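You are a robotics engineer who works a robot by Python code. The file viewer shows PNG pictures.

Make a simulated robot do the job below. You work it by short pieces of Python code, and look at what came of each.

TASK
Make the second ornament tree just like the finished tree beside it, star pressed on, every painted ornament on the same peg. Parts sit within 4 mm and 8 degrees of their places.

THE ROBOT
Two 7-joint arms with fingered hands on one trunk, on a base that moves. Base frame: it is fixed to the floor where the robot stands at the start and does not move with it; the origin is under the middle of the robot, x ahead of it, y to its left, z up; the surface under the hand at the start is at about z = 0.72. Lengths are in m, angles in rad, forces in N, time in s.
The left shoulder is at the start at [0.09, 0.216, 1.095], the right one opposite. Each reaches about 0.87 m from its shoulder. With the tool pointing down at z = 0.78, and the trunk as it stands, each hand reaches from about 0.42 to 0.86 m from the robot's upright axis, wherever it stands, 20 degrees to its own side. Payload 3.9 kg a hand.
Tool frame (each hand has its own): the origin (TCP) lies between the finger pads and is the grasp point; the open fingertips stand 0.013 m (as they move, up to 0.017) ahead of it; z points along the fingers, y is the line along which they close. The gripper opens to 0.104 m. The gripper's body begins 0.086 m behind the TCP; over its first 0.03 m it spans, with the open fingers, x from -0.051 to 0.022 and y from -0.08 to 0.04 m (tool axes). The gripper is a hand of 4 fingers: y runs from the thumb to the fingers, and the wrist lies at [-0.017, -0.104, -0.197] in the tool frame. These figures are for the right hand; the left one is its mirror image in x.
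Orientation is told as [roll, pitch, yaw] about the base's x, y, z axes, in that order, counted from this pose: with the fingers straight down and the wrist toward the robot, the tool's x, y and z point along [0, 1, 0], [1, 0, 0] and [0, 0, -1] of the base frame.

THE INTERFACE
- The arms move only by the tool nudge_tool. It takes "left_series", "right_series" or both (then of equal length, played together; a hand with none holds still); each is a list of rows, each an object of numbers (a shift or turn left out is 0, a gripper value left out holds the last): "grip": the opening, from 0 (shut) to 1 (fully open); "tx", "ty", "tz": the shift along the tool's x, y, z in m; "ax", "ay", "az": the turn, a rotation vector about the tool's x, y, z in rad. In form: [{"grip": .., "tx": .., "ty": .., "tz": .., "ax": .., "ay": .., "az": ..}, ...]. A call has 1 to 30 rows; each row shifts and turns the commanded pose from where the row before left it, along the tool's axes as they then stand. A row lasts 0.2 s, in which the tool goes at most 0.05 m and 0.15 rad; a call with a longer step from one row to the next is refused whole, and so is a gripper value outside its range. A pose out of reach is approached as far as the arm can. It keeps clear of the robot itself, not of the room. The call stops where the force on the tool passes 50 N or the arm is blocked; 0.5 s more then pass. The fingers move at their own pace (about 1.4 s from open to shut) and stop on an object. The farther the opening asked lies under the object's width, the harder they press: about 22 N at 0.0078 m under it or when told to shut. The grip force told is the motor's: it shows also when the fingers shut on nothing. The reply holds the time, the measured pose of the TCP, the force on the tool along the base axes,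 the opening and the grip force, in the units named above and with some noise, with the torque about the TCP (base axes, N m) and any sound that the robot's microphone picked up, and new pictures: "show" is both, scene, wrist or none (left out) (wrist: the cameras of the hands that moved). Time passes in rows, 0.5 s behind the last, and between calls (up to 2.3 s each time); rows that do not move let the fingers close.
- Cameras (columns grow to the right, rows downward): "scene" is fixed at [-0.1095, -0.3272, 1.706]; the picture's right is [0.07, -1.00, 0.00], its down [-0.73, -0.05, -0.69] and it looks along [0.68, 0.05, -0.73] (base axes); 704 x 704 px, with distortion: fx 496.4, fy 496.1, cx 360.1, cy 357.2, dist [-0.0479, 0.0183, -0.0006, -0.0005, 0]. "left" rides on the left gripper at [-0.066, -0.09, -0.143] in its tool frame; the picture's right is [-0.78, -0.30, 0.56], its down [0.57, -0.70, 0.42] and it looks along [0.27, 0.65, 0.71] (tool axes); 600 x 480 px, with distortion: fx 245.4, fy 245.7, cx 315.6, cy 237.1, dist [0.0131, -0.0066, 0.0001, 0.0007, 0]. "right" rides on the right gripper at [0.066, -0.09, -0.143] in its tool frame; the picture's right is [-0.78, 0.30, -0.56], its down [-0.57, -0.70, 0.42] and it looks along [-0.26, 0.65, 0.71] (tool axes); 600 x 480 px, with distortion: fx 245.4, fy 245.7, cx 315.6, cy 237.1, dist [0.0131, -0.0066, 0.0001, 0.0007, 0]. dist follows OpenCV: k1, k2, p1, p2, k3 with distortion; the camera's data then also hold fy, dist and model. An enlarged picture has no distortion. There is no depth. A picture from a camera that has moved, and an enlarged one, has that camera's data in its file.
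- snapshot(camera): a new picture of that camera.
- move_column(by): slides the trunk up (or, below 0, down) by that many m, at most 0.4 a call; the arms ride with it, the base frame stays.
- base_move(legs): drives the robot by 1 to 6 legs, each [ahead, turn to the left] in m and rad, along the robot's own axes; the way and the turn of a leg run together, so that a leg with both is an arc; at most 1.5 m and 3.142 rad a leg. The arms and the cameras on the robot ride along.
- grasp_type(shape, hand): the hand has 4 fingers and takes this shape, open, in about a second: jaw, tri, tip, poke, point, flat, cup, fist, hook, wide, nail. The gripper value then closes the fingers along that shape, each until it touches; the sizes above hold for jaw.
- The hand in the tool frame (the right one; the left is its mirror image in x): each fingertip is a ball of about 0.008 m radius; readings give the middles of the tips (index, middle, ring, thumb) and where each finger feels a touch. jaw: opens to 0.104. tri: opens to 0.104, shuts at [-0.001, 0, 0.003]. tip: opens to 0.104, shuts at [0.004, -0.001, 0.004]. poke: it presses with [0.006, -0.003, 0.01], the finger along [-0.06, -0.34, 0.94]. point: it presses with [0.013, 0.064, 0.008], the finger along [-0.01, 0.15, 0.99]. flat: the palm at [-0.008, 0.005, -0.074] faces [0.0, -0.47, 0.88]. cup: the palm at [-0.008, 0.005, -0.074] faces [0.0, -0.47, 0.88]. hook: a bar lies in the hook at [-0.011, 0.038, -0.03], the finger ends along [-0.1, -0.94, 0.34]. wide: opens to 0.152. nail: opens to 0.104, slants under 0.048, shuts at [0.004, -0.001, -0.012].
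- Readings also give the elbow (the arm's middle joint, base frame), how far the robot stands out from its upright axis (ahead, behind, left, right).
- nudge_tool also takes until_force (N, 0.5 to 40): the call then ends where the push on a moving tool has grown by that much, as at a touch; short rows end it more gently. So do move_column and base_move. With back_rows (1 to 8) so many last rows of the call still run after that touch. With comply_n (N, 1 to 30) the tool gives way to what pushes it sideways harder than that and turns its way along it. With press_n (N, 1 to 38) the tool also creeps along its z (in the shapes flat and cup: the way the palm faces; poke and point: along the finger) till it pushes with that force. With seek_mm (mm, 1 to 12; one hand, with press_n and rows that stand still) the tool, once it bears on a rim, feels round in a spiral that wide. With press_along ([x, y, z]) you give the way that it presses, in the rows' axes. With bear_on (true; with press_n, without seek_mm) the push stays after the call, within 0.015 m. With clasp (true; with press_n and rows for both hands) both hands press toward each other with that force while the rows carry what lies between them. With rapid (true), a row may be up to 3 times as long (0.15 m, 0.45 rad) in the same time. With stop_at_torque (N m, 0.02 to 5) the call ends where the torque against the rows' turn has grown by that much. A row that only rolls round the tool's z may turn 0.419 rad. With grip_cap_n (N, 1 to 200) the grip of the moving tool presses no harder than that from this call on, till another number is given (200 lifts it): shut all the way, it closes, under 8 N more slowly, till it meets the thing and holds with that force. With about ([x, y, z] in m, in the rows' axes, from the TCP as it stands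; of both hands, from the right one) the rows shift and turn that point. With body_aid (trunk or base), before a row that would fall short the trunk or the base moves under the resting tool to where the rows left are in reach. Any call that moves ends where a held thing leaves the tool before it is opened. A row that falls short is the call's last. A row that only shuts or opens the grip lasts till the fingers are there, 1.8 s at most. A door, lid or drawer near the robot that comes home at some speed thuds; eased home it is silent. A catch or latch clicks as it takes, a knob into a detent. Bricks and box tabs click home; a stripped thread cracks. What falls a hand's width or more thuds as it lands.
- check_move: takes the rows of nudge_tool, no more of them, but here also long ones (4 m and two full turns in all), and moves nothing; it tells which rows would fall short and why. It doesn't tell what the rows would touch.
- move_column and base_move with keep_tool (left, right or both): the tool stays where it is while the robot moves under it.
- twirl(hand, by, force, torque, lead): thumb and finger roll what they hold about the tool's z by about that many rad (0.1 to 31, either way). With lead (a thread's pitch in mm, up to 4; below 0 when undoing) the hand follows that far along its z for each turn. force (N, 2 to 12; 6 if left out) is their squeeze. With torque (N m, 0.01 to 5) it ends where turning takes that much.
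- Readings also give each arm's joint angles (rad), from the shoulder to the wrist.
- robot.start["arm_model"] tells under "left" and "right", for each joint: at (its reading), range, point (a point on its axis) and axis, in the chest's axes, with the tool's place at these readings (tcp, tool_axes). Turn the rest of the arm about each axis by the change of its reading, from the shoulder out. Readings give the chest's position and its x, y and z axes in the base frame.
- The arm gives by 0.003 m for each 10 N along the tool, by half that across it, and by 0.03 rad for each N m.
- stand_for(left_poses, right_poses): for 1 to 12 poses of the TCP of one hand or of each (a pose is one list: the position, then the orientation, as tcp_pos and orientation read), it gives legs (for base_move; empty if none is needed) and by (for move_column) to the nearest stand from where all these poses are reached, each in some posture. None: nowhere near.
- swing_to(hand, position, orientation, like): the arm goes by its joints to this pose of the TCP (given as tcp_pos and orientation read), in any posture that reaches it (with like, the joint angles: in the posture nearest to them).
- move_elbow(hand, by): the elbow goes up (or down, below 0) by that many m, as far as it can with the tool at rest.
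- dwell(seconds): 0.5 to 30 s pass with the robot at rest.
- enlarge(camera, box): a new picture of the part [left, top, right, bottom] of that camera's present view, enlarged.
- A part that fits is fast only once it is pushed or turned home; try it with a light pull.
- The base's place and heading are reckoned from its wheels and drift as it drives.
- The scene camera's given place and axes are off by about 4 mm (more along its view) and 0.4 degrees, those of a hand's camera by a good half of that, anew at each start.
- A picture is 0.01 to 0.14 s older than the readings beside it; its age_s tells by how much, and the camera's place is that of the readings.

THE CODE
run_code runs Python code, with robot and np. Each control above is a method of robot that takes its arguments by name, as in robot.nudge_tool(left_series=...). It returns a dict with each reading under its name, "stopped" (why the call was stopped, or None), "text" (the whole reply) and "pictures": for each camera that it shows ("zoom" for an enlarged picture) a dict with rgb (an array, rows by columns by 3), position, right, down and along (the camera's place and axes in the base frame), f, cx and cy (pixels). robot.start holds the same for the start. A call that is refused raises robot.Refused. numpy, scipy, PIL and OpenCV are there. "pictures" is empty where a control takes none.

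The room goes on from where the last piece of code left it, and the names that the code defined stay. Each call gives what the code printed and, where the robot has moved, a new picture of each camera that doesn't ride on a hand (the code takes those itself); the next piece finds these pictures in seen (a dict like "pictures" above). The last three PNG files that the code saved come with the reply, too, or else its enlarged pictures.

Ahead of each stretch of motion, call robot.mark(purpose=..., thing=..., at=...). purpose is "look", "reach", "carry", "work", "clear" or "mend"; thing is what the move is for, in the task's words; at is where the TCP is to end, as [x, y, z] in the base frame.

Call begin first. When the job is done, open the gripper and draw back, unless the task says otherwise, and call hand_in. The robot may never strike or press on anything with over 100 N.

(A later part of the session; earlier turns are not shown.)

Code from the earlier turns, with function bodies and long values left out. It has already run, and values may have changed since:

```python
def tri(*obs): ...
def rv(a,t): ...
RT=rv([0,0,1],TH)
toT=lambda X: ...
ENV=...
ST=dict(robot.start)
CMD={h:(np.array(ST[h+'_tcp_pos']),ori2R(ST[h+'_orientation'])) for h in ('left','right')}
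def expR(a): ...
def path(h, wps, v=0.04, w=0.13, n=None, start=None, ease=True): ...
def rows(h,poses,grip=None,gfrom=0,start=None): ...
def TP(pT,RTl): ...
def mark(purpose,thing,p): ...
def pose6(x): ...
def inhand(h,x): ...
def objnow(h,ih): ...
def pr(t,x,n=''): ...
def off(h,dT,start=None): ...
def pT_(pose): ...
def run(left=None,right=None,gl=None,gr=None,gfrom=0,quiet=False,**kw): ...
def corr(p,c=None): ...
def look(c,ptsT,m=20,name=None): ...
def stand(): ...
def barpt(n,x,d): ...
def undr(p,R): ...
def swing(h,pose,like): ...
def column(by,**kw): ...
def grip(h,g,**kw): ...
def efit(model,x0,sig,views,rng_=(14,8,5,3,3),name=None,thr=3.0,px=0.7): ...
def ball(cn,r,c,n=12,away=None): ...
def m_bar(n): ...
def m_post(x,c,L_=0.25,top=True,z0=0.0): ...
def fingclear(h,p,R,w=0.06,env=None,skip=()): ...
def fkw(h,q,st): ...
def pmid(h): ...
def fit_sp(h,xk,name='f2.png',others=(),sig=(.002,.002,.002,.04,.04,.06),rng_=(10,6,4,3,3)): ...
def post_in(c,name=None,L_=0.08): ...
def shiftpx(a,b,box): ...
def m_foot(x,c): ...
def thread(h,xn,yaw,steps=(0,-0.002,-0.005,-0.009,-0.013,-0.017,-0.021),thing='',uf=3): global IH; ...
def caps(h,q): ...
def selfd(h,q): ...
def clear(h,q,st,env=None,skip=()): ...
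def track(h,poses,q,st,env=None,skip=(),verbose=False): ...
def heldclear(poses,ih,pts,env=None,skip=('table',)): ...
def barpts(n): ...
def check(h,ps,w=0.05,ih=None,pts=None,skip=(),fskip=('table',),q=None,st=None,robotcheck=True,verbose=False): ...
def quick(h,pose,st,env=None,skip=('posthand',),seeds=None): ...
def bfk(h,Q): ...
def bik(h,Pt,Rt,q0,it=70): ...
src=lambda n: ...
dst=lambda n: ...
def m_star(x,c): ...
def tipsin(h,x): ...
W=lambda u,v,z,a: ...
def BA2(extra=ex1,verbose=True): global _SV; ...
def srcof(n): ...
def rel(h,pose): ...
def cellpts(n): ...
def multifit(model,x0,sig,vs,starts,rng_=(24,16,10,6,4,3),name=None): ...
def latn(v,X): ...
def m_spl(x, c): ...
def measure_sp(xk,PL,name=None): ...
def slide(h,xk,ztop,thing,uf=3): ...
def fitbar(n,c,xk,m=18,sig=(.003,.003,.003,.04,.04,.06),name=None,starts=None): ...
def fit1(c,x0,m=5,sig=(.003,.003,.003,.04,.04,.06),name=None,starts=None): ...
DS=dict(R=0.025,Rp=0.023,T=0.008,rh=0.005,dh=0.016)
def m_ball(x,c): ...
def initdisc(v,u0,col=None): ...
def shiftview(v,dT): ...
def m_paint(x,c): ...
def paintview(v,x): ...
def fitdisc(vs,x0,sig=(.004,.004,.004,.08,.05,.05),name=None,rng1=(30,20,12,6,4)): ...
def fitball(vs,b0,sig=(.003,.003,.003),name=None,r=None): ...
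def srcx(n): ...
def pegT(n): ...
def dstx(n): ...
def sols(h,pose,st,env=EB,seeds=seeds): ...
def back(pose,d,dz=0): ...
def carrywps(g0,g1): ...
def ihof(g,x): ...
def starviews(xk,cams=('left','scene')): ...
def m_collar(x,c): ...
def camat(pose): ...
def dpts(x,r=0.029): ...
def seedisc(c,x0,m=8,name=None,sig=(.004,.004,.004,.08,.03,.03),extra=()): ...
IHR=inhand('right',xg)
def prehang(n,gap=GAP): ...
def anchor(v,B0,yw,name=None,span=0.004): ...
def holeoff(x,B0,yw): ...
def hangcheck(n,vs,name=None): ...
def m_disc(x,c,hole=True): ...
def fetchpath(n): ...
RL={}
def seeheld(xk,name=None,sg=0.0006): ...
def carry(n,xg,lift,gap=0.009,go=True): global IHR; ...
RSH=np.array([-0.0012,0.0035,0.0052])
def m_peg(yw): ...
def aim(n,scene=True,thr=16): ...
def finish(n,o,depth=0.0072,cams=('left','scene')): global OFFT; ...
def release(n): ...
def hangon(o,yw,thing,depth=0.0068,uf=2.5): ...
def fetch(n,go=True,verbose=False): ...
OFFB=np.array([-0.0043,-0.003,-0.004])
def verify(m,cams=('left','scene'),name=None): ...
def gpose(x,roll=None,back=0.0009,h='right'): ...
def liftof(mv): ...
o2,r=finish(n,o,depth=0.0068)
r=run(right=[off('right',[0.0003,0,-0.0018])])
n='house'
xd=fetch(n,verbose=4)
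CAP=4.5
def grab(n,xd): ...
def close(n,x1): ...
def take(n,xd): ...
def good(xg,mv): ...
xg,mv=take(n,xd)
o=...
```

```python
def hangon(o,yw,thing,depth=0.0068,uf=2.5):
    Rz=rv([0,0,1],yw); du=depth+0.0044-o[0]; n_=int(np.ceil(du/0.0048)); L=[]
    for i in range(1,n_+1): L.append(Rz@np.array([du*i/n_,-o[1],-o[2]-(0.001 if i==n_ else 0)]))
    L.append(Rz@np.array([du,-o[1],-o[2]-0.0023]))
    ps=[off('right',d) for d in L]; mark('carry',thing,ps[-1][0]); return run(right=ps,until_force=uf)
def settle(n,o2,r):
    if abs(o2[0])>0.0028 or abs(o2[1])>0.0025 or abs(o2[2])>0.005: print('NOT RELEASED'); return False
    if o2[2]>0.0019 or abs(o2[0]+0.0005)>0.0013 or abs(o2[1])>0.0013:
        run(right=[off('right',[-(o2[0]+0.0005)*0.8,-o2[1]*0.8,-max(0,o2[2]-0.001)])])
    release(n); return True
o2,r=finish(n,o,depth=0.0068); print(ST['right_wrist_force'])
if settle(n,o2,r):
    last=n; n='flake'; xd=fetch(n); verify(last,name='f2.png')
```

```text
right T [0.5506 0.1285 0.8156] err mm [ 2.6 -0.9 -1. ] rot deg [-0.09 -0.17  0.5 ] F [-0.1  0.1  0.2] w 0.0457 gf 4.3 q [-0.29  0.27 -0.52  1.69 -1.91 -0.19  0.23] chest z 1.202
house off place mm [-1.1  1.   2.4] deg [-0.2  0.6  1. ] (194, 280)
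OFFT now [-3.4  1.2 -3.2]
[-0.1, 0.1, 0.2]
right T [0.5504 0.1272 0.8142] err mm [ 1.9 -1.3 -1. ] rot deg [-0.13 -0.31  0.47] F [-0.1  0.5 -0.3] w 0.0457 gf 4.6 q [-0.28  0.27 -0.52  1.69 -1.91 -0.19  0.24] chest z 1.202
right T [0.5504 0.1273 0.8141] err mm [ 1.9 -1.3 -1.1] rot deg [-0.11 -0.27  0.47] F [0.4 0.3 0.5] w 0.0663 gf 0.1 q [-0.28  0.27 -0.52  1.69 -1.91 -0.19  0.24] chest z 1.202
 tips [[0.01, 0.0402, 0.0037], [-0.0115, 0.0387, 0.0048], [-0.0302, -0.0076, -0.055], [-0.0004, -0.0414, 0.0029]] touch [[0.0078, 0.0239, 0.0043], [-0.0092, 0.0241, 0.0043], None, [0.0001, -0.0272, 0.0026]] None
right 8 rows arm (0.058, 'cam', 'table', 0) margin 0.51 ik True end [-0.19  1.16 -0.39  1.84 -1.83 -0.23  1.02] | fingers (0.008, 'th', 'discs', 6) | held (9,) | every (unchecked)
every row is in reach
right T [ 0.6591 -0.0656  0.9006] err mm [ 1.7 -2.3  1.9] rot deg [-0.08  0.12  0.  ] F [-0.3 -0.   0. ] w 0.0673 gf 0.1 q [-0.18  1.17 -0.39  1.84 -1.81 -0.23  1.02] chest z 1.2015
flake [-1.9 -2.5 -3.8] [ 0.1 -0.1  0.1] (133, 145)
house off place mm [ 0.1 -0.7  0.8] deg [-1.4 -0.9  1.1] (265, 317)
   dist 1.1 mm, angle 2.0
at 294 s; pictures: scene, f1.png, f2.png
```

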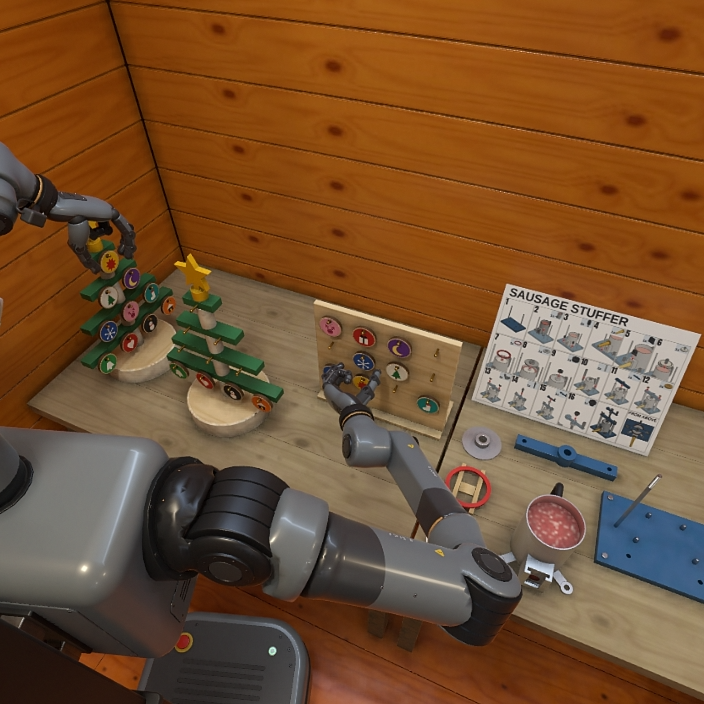

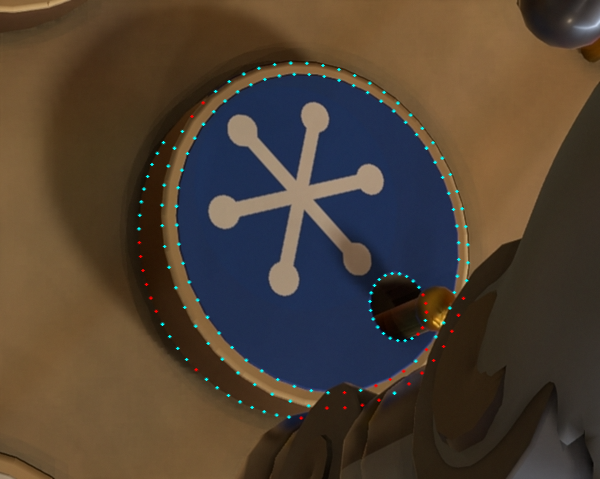

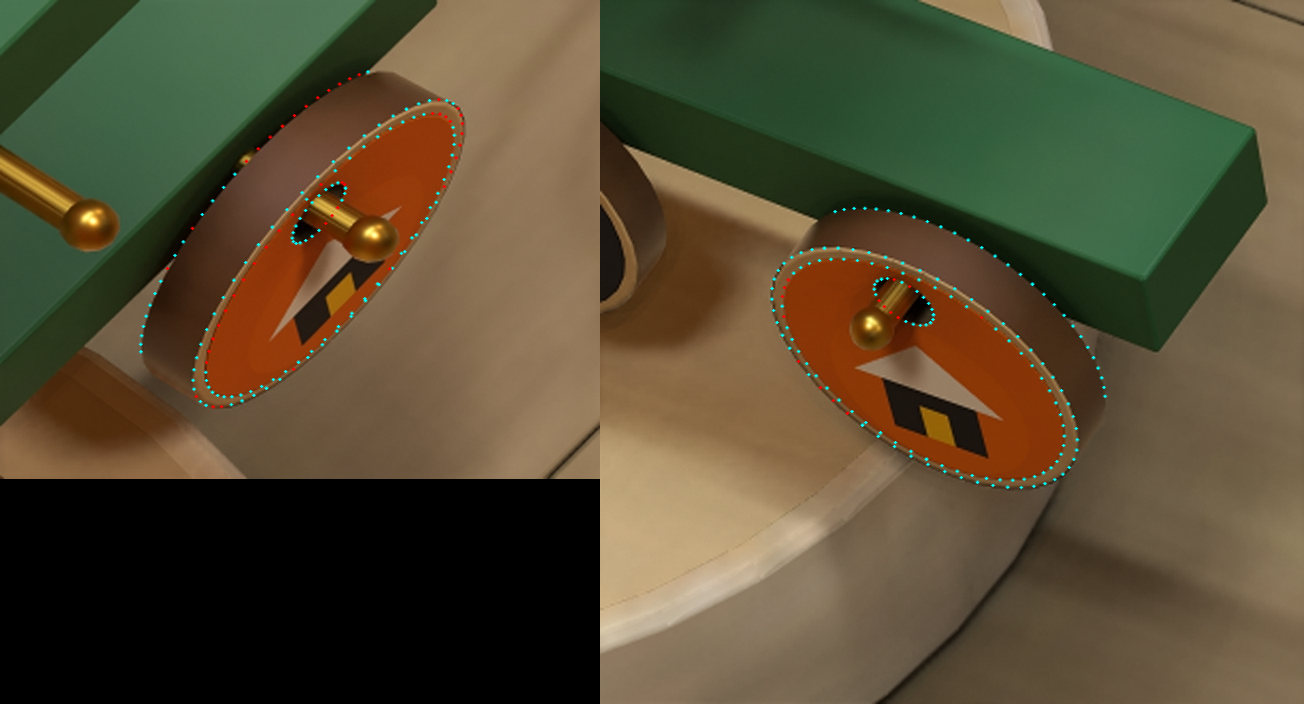

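```python
xg,mv=take(n,xd)
if good(xg,mv) and carry(n,xg,liftof(mv)): o,xj,xr_,V=aim(n)
```

```text
offset [-3.6 -0.3 -5.7]
right T [ 0.6899 -0.0614  0.898 ] err mm [ 1.9 -0.8  1. ] rot deg [ 0.05 -0.18  0.12] F [0.1 0.3 0.6] w 0.0628 gf 0.0 q [-0.05  1.18 -0.47  1.75 -1.86 -0.23  1.1 ] chest z 1.2015
disc [ 0.6914 -0.0642  0.8982] [-0.   -0.35  0.05] [] (82, 85)
[[  1.6  35.7 -20.3]
 [  1.7  43.4  -0.8]
 [  2.2 -35.1  11. ]]
depth 1.8 centre [1.9 2.2 0.3] F [0.2, 0.2, 0.6]
right T [ 0.6898 -0.0614  0.8978] err mm [ 1.8 -0.8  0.8] rot deg [ 0.02 -0.17  0.13] F [-0.5 -0.1  0.3] w 0.0451 gf 4.3 q [-0.05  1.18 -0.47  1.75 -1.86 -0.23  1.1 ] chest z 1.2015
 tips [[0.0084, 0.0287, 0.0041], [-0.0106, 0.0303, 0.0045], [-0.0303, -0.0085, -0.059], [0.0003, -0.034, 0.003]] touch [[0.0067, 0.0231, 0.0039], [-0.0087, 0.0233, 0.0038], None, [0.0009, -0.027, 0.0033]] None
held [ 0.6918 -0.063   0.8985] [-0.03 -0.29 -0.33] [] (67, 71)
[[  1.5  26.7 -17. ]
 [  1.8  33.8   0.7]
 [  1.9 -30.9   8.9]] moved [0.5 1.2 0.5]
right 19 rows arm (0.047, 'palm', 'discs', 0) margin 0.41 ik True end [ 0.49  0.2  -1.25  1.47 -0.93 -0.99 -0.18] | fingers (0.006, 'th', 'bar3', 17) | held (0.008, 'bar3', 18) | every row is in reach
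right T [0.5234 0.3278 0.8895] err mm [-0.6  0.8 -0.4] rot deg [-0.12 -0.08  0.16] F [-0.5  0.3 -0.4] w 0.0441 gf 4.2 q [ 0.44  0.17 -1.2   1.46 -0.98 -0.95 -0.22] chest z 1.2019
in hand [0.5262 0.3261 0.8902] [-0.12 -0.7  -1.45] [] (77, 85)
[0.1 0.8 1. ] 0.0441
left [-0.0006  0.0022 -0.0001] (32, 36)
scene [-0.0007 -0.     -0.0005] (26, 36)
joint [0.5278 0.3295 0.8912] [ 3.28 -1.41 -1.05] [] (154, 232)
hole-ball [-18.3   4.   -1.9] right-only [-20.9   5.    2.2] views 2
at 302 s; pictures: scene, f3.png, f2.png, f1.png
```

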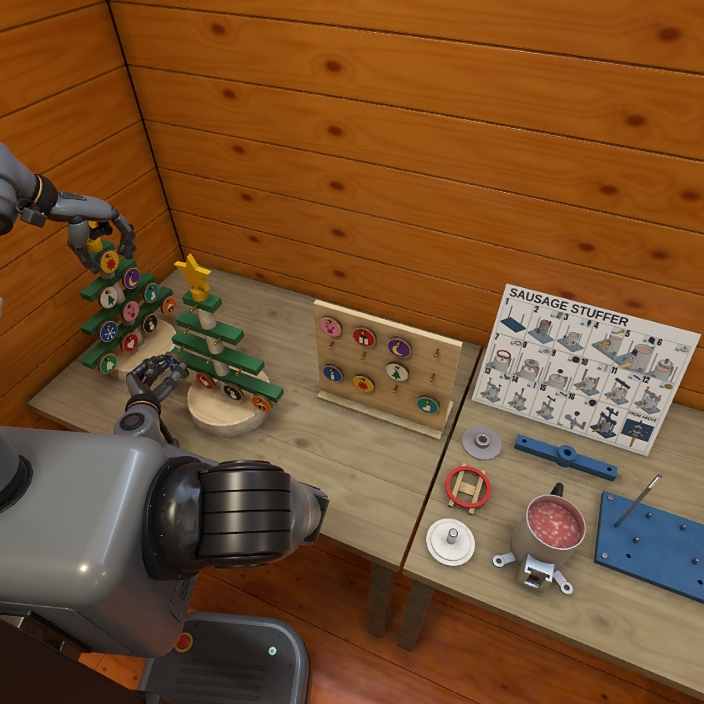

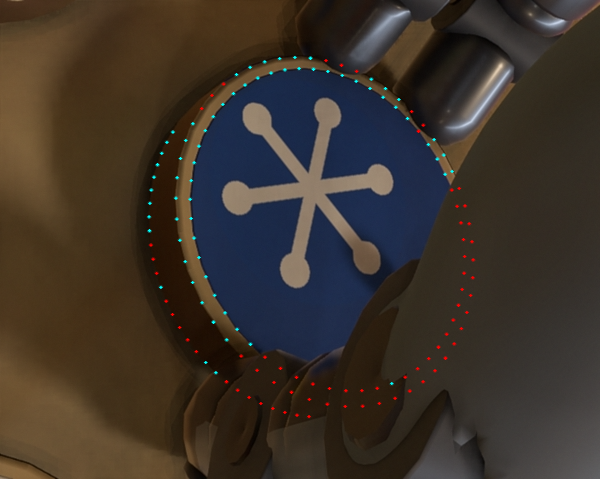

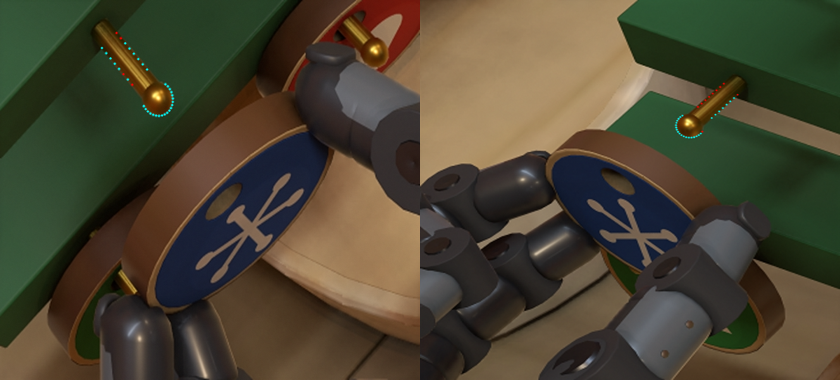

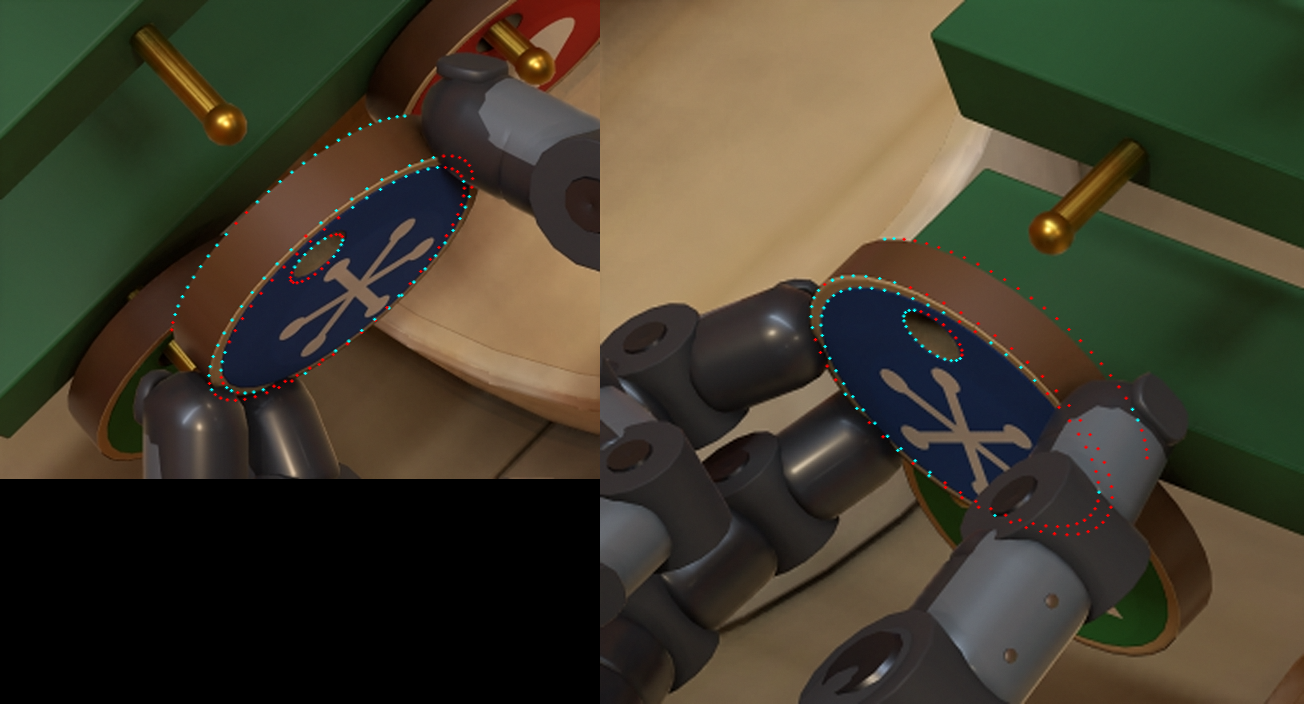

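```python
B0=pegT(n); yw=dstx(n)[5]
H,e=tri((V[0],318,258.5),(V[1],333,335.5)); Bt,e2=tri((V[0],226,125),(V[1],450.5,233)); print('points',np.round((toT(H)-toT(Bt)+[0.0044,0,0])*1000,1),e,e2)
def joint(V,x0,name='f1.png'):
    best=None; sig=(.003,.003,.003,.08,.012,.012)
    xa,ka=fitdisc(V,x0,sig); d=RT.T@(pose6(xa)[0]-np.array(V[0]['position'])); d/=np.linalg.norm(d)
    for s in (0,-0.001,0.001,-0.002,0.002):
        x_,sd,k=efit(m_disc,np.r_[xa[:3]+s*d,xa[3],x0[4],x0[5]],sig,V,rng_=(4,3,3))
        if best is None or k[0]>best[1][0]: best=(x_,k)
    x,sd,k=efit(m_disc,best[0],sig,V,rng_=(3,),name=name); return x,k
xj,k=joint(V,xr_+np.r_[RSH,0,0,0]); pr('joint',xj,k); print(np.round(holeoff(xj,B0,yw)*1000,1))
Bn=pegT('pig'); vb=corr(look('right',[Bn+[a,b,c] for a in(-0.008,0.025) for b in(-0.012,0.012) for c in(-0.012,0.012)],4)); ab,db,k3=anchor(vb,Bn,yw,'f2.png',span=0.006); print('right shift',db,k3,np.round(holeoff(xr_+np.r_[db,xj[3],0,0],B0,yw)*1000,1))
```

```text
points [-17.9   4.4  -2.2] [0.0001 0.0001] [0. 0.]
joint [0.5278 0.3295 0.8912] [ 3.21 -1.29 -1.  ] [] (164, 228)
[-18.2   4.   -2. ]
right shift [-0.0008  0.0017  0.0018] (22, 33) [-20.5   2.3  -1.2]
at 302 s; pictures: f1.png, f2.png
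```

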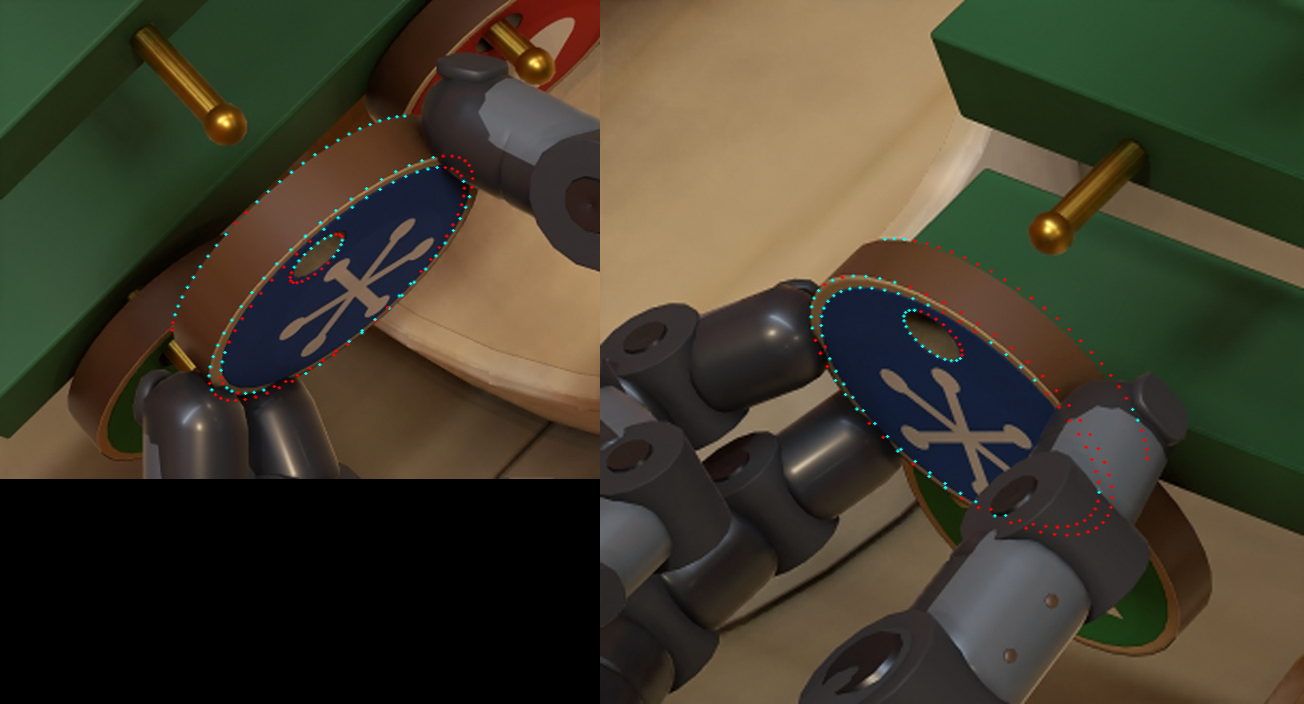

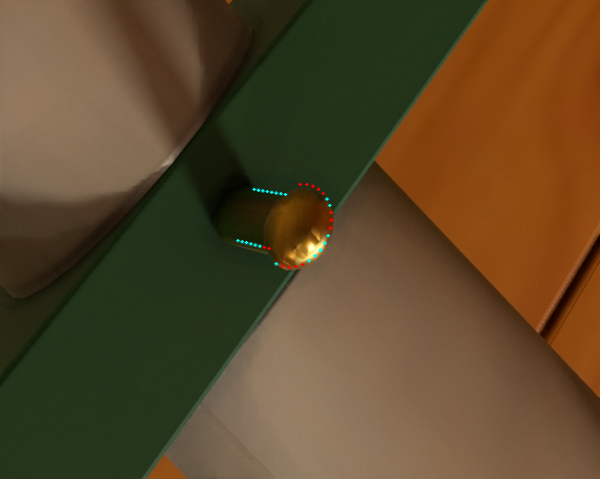

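```python
def hangon(o,yw,thing,depth=0.0068,uf=2.5):
    Rz=rv([0,0,1],yw); du=depth+0.0044-o[0]; n_=int(np.ceil(du/0.0048)); L=[]
    for i in range(1,n_+1): L.append(Rz@np.array([du*i/n_,-o[1],-o[2]-(0.001 if i==n_ else 0)]))
    L.append(Rz@np.array([du,-o[1],-o[2]-0.0024]))
    p,R=CMD['right']; H=p+R@(IHR[0]+DS['dh']*IHR[1][:,2]); D=RT@expR(-ROT)@RT.T; s=(H+D@(p-H),D@R)
    ps=[off('right',d,s) for d in L]; mark('carry',thing,ps[-1][0]); return run(right=ps,until_force=uf)
def rotof(xj,xr_,yw):
    e=np.array([xj[3],(xj[4]+xr_[4])/2,(xj[5]+xr_[5])/2-yw]); return np.where(np.abs(e)>np.radians(1.0),e,0)
ROT=rotof(xj,xr_,yw); print(np.degrees(ROT))
o2,r=finish(n,[-0.0185,0.004,-0.0017],depth=0.007); print(ST['right_wrist_force'])
if settle(n,o2,r):
    last=n; n='pig'; xd=fetch(n); verify(last,name='f2.png')
```

```text
[3.2081 0.     0.    ]
right T [0.5548 0.3218 0.8875] err mm [ 1.   0.6 -1.7] rot deg [-0.4  -0.12  0.14] F [-0.6  0.6 -0.6] w 0.0448 gf 4.8 q [ 0.47  0.19 -1.16  1.45 -0.9  -0.91 -0.3 ] chest z 1.2019
flake off place mm [ 1.3 -1.8  1.9] deg [ 0.9 -5.1  1.9] (214, 264)
OFFT now [-3.3 -2.3 -2.1]
[-0.4, 0.8, -0.6]
right T [0.5546 0.3221 0.8883] err mm [ 2.3 -0.6 -0. ] rot deg [-0.32 -0.06  0.1 ] F [-0.6 -0.2  0.6] w 0.0448 gf 4.8 q [ 0.47  0.19 -1.16  1.44 -0.9  -0.91 -0.29] chest z 1.2019
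right T [0.5545 0.3222 0.8882] err mm [ 2.1 -0.5 -0.1] rot deg [-0.3  -0.02  0.12] F [-0.3  0.1  0.7] w 0.0655 gf 0.1 q [ 0.47  0.19 -1.16  1.44 -0.9  -0.91 -0.29] chest z 1.2019
 tips [[0.01, 0.0404, 0.0042], [-0.0117, 0.0401, 0.0044], [-0.0301, -0.0067, -0.0555], [0.0004, -0.0411, 0.0031]] touch [[0.0074, 0.0232, 0.0054], [-0.0099, 0.0231, 0.0043], None, [0.0005, -0.0279, 0.0041]] None
right 12 rows arm (0.077, 'palm', 'discs', 10) margin 0.16 ik True end [ 0.09  1.22 -0.7   2.06 -0.86 -0.46  0.12] | fingers (0.008, 'th', 'discs', 10) | held (9,) | every (unchecked)
every row is in reach
right T [0.6587 0.0155 0.9737] err mm [ 1.3  0.6 -0.2] rot deg [-0.16 -0.07  0.12] F [ 0.8 -0.4  0.2] w 0.0674 gf 0.1 q [ 0.12  1.23 -0.72  2.05 -0.87 -0.47  0.13] chest z 1.2043
pig [-1.6 -1.8 -4.4] [-0.3 -0.   0.7] (116, 134)
flake off place mm [-1.   0.9  0.7] deg [ 4.1 -1.  -1.7] (302, 323)
   dist 1.5 mm, angle 4.5
at 309 s; pictures: scene, f1.png, f2.png
```

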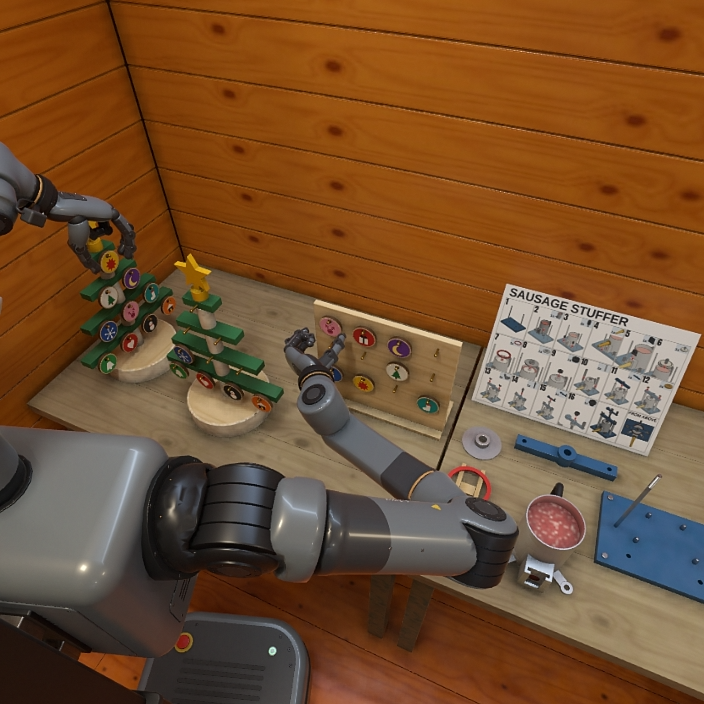

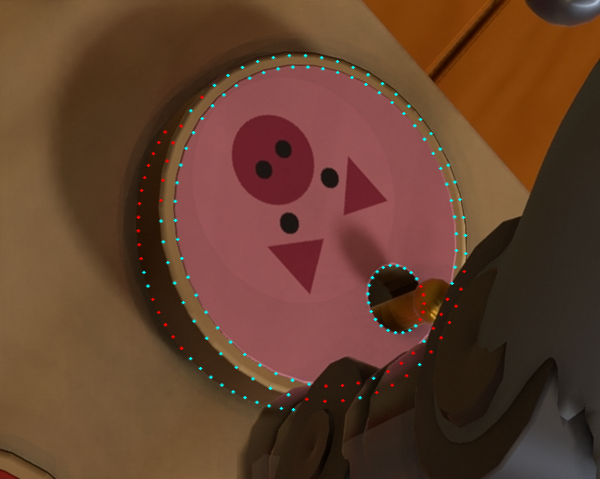

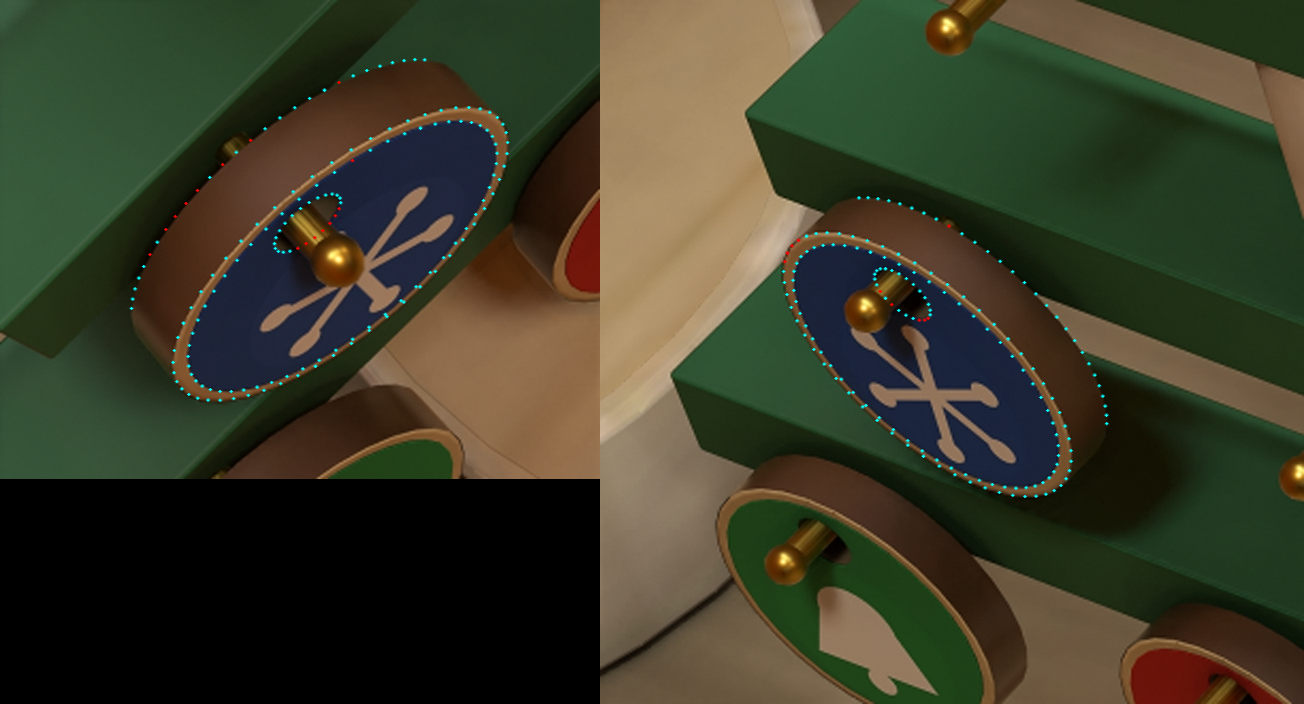

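```python
OFFT=np.array([-0.003,-0.0005,-0.0022])
def aim2(n):
    global ROT
    o,xj,xr_,V=aim(n); B0=pegT(n); yw=dstx(n)[5]
    xj,k=joint(V,xr_+np.r_[RSH,0,0,0]); o=holeoff(xj,B0,yw); pr('refit',xj,k); ROT=rotof(xj,xr_,yw); print('hole-ball',np.round(o*1000,1),'rot',np.degrees(ROT).round(1)); return o,xj,xr_,V
xg,mv=take(n,xd)
if good(xg,mv) and carry(n,xg,liftof(mv)): o,xj,xr_,V=aim2(n)
```

```text
offset [-2.9 -2.4 -4.2]
right T [0.6908 0.0158 0.9738] err mm [2.  0.2 0.1] rot deg [-0.31 -0.15  0.02] F [ 0.2  0.3 -0.7] w 0.0618 gf 0.1 q [ 0.18  1.19 -0.72  1.96 -0.85 -0.4   0.13] chest z 1.2043
disc [0.6907 0.0142 0.9741] [ 0.   -0.45 -0.01] [] (78, 93)
[[  3.8  36.  -21.3]
 [  4.1  41.   -1.2]
 [  3.9 -34.5  11. ]]
depth 4.0 centre [ 3.9  2.  -0.1] F [0.3, 0.2, -0.7]
right T [0.6886 0.0154 0.9746] err mm [ 1.3 -0.2  1. ] rot deg [-0.37 -0.29  0.01] F [ 0.  -0.3  0.1] w 0.0582 gf 0.0 q [ 0.18  1.2  -0.72  1.96 -0.84 -0.41  0.13] chest z 1.2043
right T [0.6888 0.0153 0.9747] err mm [ 1.6 -0.2  1. ] rot deg [-0.38 -0.31  0.  ] F [ 0.4 -0.1  0. ] w 0.0468 gf 4.1 q [ 0.18  1.2  -0.72  1.96 -0.84 -0.41  0.13] chest z 1.2043
 tips [[0.0104, 0.0313, 0.004], [-0.0115, 0.0299, 0.0038], [-0.0297, -0.0074, -0.0553], [0.0005, -0.0334, 0.003]] touch [[0.0081, 0.0243, 0.0044], [-0.0096, 0.0241, 0.0044], None, [-0.0001, -0.0262, 0.0031]] None
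held [0.6901 0.0143 0.9743] [-0.01  0.29  0.  ] [] (66, 81)
[[  2.3  28.  -18.8]
 [  1.9  33.1   2.5]
 [  2.4 -30.9   9.8]] moved [-0.8  0.2  0.1]
right 17 rows arm (0.048, 'palm', 'discs', 0) margin 0.17 ik True end [ 0.27  0.39 -1.16  1.72 -1.03 -0.91 -0.24] | fingers (0.007, 'th', 'bar3', 15) | held (0.01, 'bar3', 15) | every row is in reach
right T [0.522  0.2473 0.8898] err mm [-0.5  0.7 -1.7] rot deg [-0.18 -0.04  0.1 ] F [ 0.2  0.1 -0.5] w 0.0456 gf 4.6 q [ 0.28  0.39 -1.16  1.72 -1.02 -0.91 -0.26] chest z 1.2009
in hand [0.5241 0.2459 0.8892] [-0.18 -1.84 -0.42] [] (74, 88)
[1.  1.7 1.2] 0.0456
left [-0.0003  0.0018 -0.0003] (27, 36)
scene [-0.0003 -0.0004 -0.0005] (25, 36)
joint [0.526  0.2487 0.8919] [ 0.01 -0.49 -0.35] [] (188, 258)
hole-ball [-17.6   3.   -1.3] right-only [-21.1   3.6   1.3] views 2
refit [0.526  0.2486 0.892 ] [-0.13 -0.6  -0.44] [] (185, 252)
hole-ball [-17.6   2.9  -1.2] rot [ 0.  -1.2  1.2]
at 315 s; pictures: scene, f3.png, f2.png, f1.png
```

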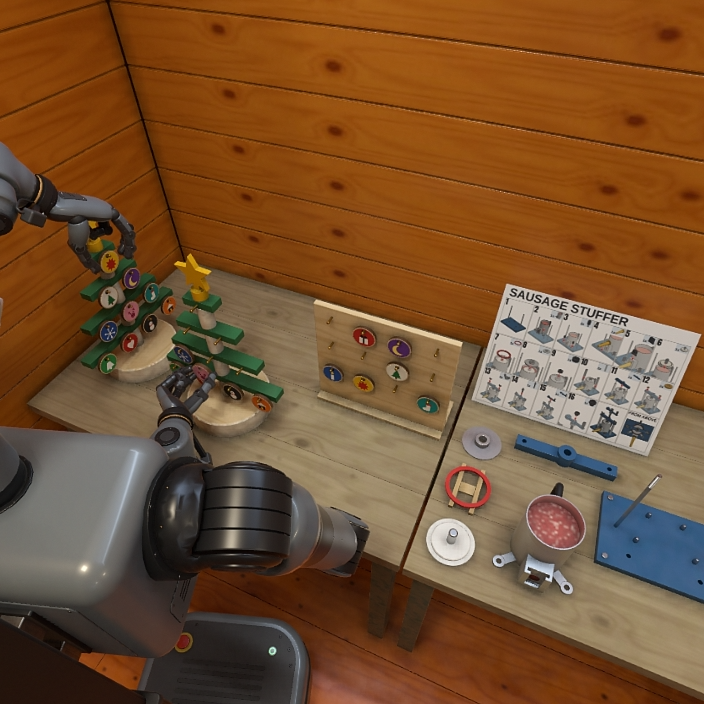

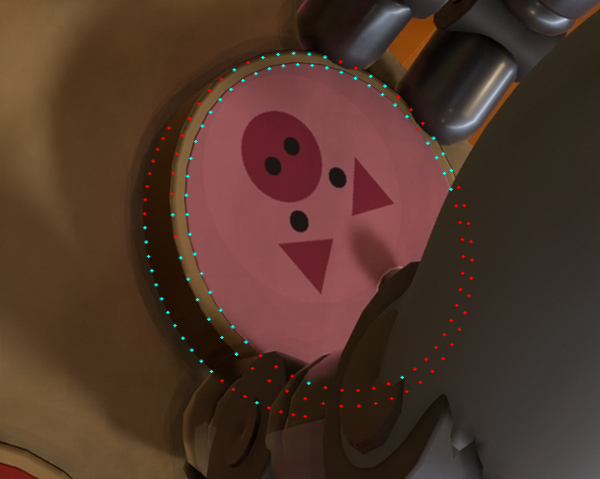

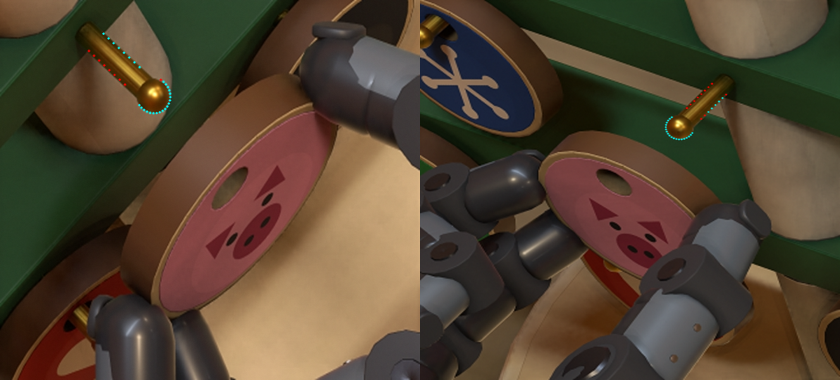

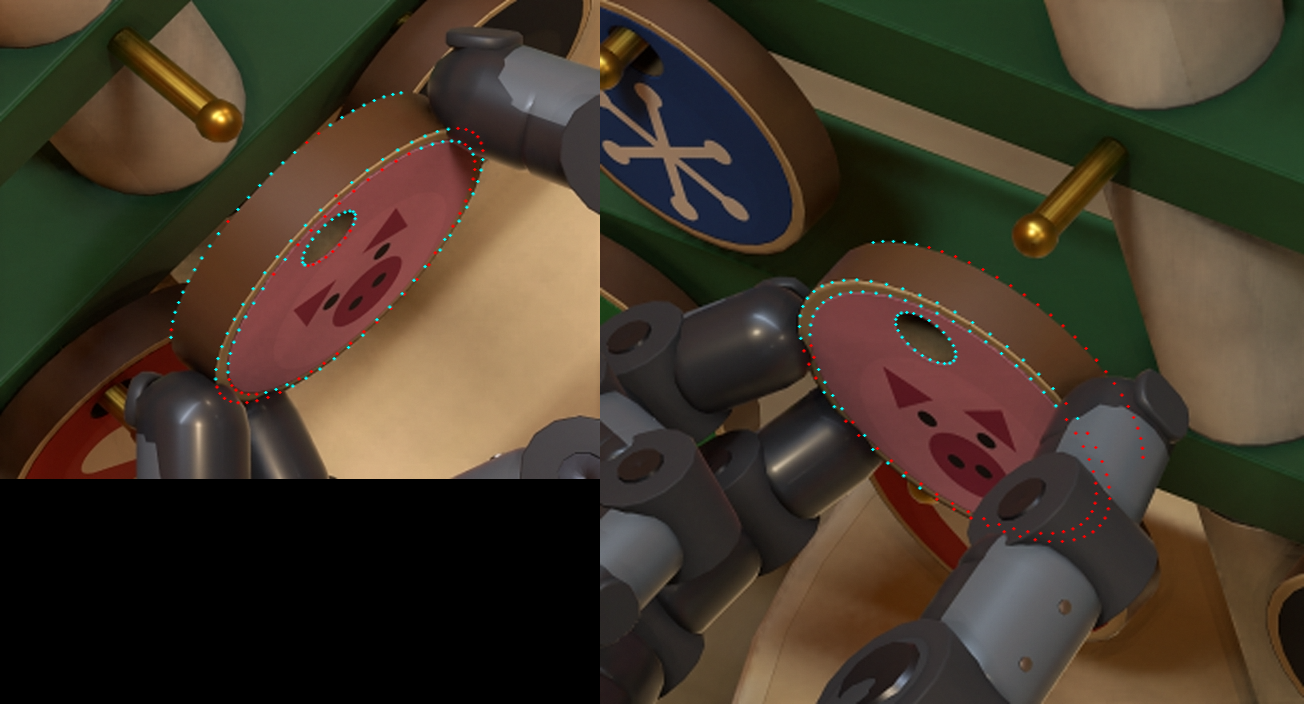

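```python
def damp(o): return np.array([o[0],o[1]*0.75,o[2]+0.0006])
ROT=ROT*0.7
o2,r=finish(n,damp(o),depth=0.007); print(ST['right_wrist_force'])
if settle(n,o2,r):
    last=n; n='sock'
    for rl in (163,150,140):
        RL['sock']=rl; print(rl); fetch(n,go=False)
    verify(last,name='f2.png')
```

```text
right T [0.5518 0.2445 0.8888] err mm [ 0.6  0.8 -0.8] rot deg [-0.04 -0.26  0.67] F [0.2 0.2 0.4] w 0.0456 gf 4.8 q [ 0.32  0.4  -1.12  1.69 -0.98 -0.87 -0.24] chest z 1.2007
pig off place mm [ 0.2 -0.1  0.7] deg [-0.  -0.1  0.7] (223, 251)
OFFT now [-3.3 -2.3 -1.6]
[0.3, 0.1, 0.4]
right T [0.5517 0.2445 0.8886] err mm [ 0.5  0.9 -1. ] rot deg [-0.05 -0.22  0.66] F [-0.8 -0.7  0. ] w 0.0649 gf 0.1 q [ 0.32  0.4  -1.12  1.69 -0.98 -0.87 -0.24] chest z 1.2007
 tips [[0.0099, 0.0398, 0.0034], [-0.0114, 0.0403, 0.003], [-0.0306, -0.007, -0.0532], [-0.0003, -0.0408, 0.0023]] touch [[0.0074, 0.0239, 0.0042], [-0.0088, 0.0236, 0.0041], None, [0.0, -0.0255, 0.0035]] None
163
right 14 rows arm (-0.01, 'cam', 'parts', 11) margin 0.49 ik True end [ 0.09  1.5  -1.    1.5  -2.02 -0.78  1.6 ] | fingers (0.008, 'idx', 'bar4', 3) | held (9,) | every (unchecked)
every row is in reach
150
right 14 rows arm (0.015, 'cam', 'parts', 11) margin 0.49 ik True end [ 0.08  1.55 -0.98  1.58 -1.94 -0.61  1.35] | fingers (0.008, 'idx', 'bar4', 3) | held (9,) | every (unchecked)
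every row is in reach
140
right 14 rows arm (0.035, 'cam', 'parts', 11) margin 0.48 ik True end [ 0.05  1.58 -0.94  1.64 -1.82 -0.49  1.1 ] | fingers (0.008, 'idx', 'bar4', 3) | held (9,) | every (unchecked)
every row is in reach
pig off place mm [0.3 0.2 0.5] deg [ 0.6 -0.3  0.6] (242, 277)
   dist 0.6 mm, angle 0.8
at 319 s; pictures: scene, f1.png, f2.png
```

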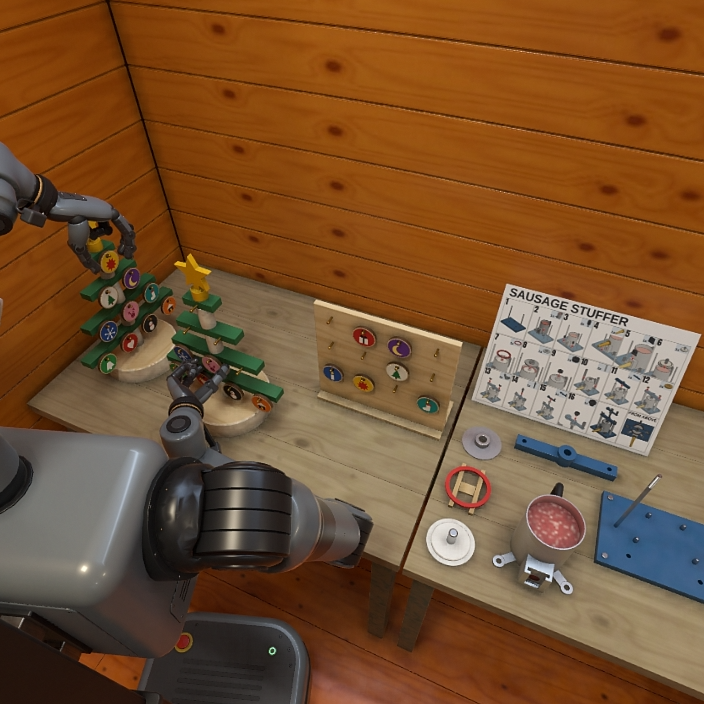

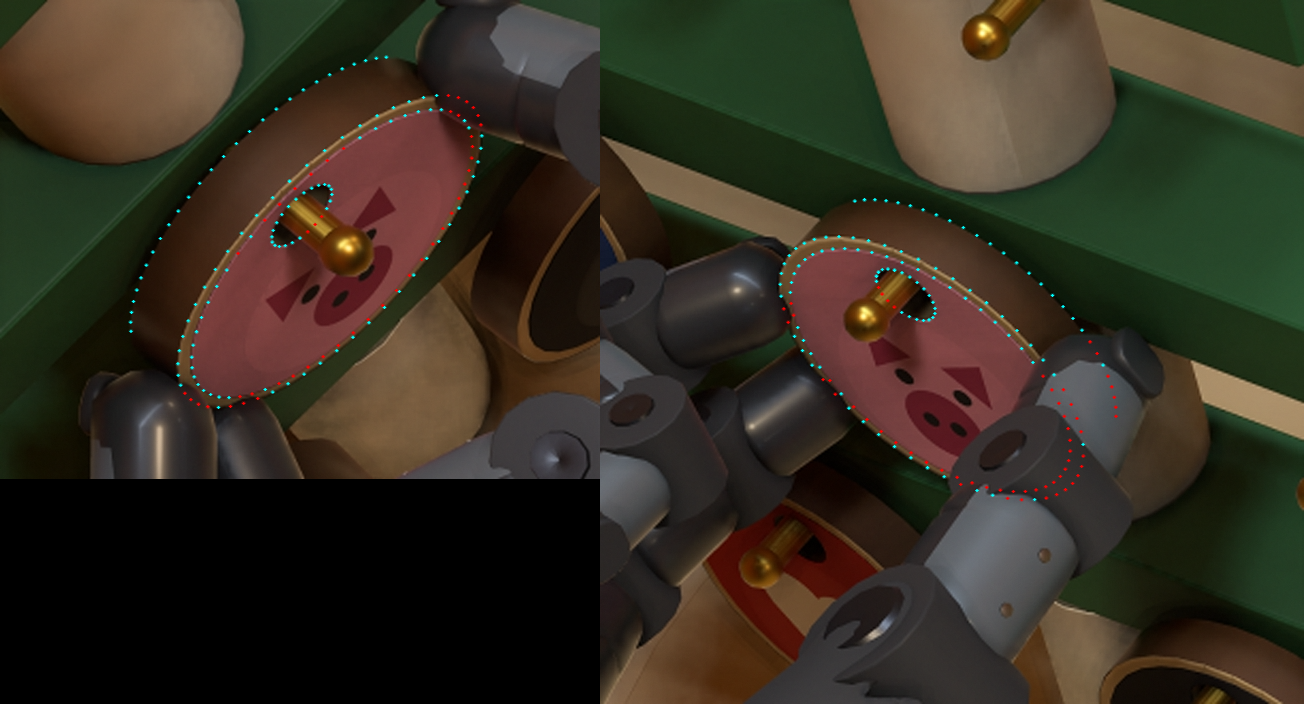

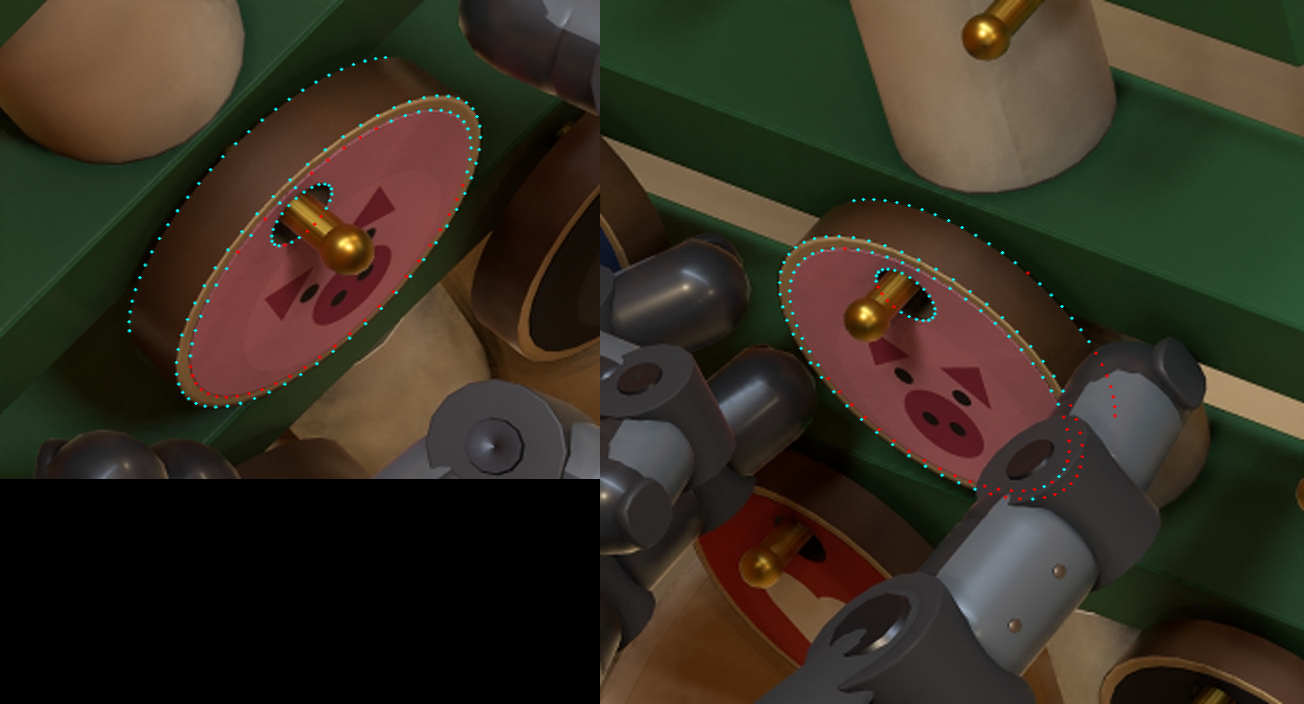

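```python
RL['sock']=149
def fetch(n,go=True,verbose=False):
    g0=off('right',OFFB,gpose(srcx(n),RL.get(n))); pre=back(g0,0.030); a=toT(CMD['right'][0]); b=toT(pre[0]); R=pT_(pre)[1]; Ra=pT_(CMD['right'])[1]
    zf=lambda v:a[2]+(b[2]-a[2])*np.clip((a[1]-0.02-v)/(a[1]-0.02-b[1]-0.02),0,1)
    w=[off('right',[-0.022,0,0.001]),off('right',[-0.042,-0.018,0.003])]
    if a[1]>0.24: w.append(TP([0.503,0.15,zf(0.15)],Ra))
    vv=min(0.03,a[1]-0.09); w.append(TP([0.522,vv,zf(vv)],Ra if b[1]<-0.1 else R))
    if b[1]<-0.1: w.append(TP([0.60,b[1]*0.65,zf(b[1]*0.65)],R))
    w+=[off('right',[-0.018,0.004,0],pre),pre]
    ps=path('right',w,v=0.042); ps+=[ps[-1]]
    c=check('right',ps[2:],w=0.065,verbose=verbose,robotcheck=False); c2=robot.check_move(right_series=rows('right',ps+[g0]))['text'].split('\n')[0]; print(c2)
    if go and c[1] and c[0]>0.006 and c2.startswith('every'):
        mark('reach',n+' ornament',g0[0]); r=run(right=ps,gr=0.64)
        if r['stopped']: return None
        xd,k,v=seedisc('right',srcx(n)+[-0.0013,-0.002,-0.004,0,0,0],name='f1.png'); print(n,np.round((xd[:3]-srcx(n)[:3])*1000,1),np.degrees(xd[3:]).round(1),k); return xd
xd=fetch(n); print(clear('right',ST['right_joint angles'],stand(),{k:ENV[k] for k in('cyl',)}))
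```

```text
right 14 rows arm (0.017, 'cam', 'parts', 11) margin 0.47 ik True end [ 0.08  1.56 -0.98  1.59 -1.93 -0.6   1.33] | fingers (0.01, 'th', 'discs', 12) | held (9,) | every (unchecked)
every row is in reach
right T [ 0.661  -0.2197  0.8223] err mm [ 3.6  0.4 -1. ] rot deg [ 0.   -0.26  0.05] F [ 0.3 -0.4 -0.3] w 0.0668 gf 0.1 q [ 0.09  1.55 -0.98  1.58 -1.94 -0.6   1.33] chest z 1.2012
sock [-0.5 -2.8 -4.5] [ 0.3 -0.3  0.1] (123, 130)
(0.049, 'wrist', 'cyl')
at 323 s; pictures: scene, f1.png
```

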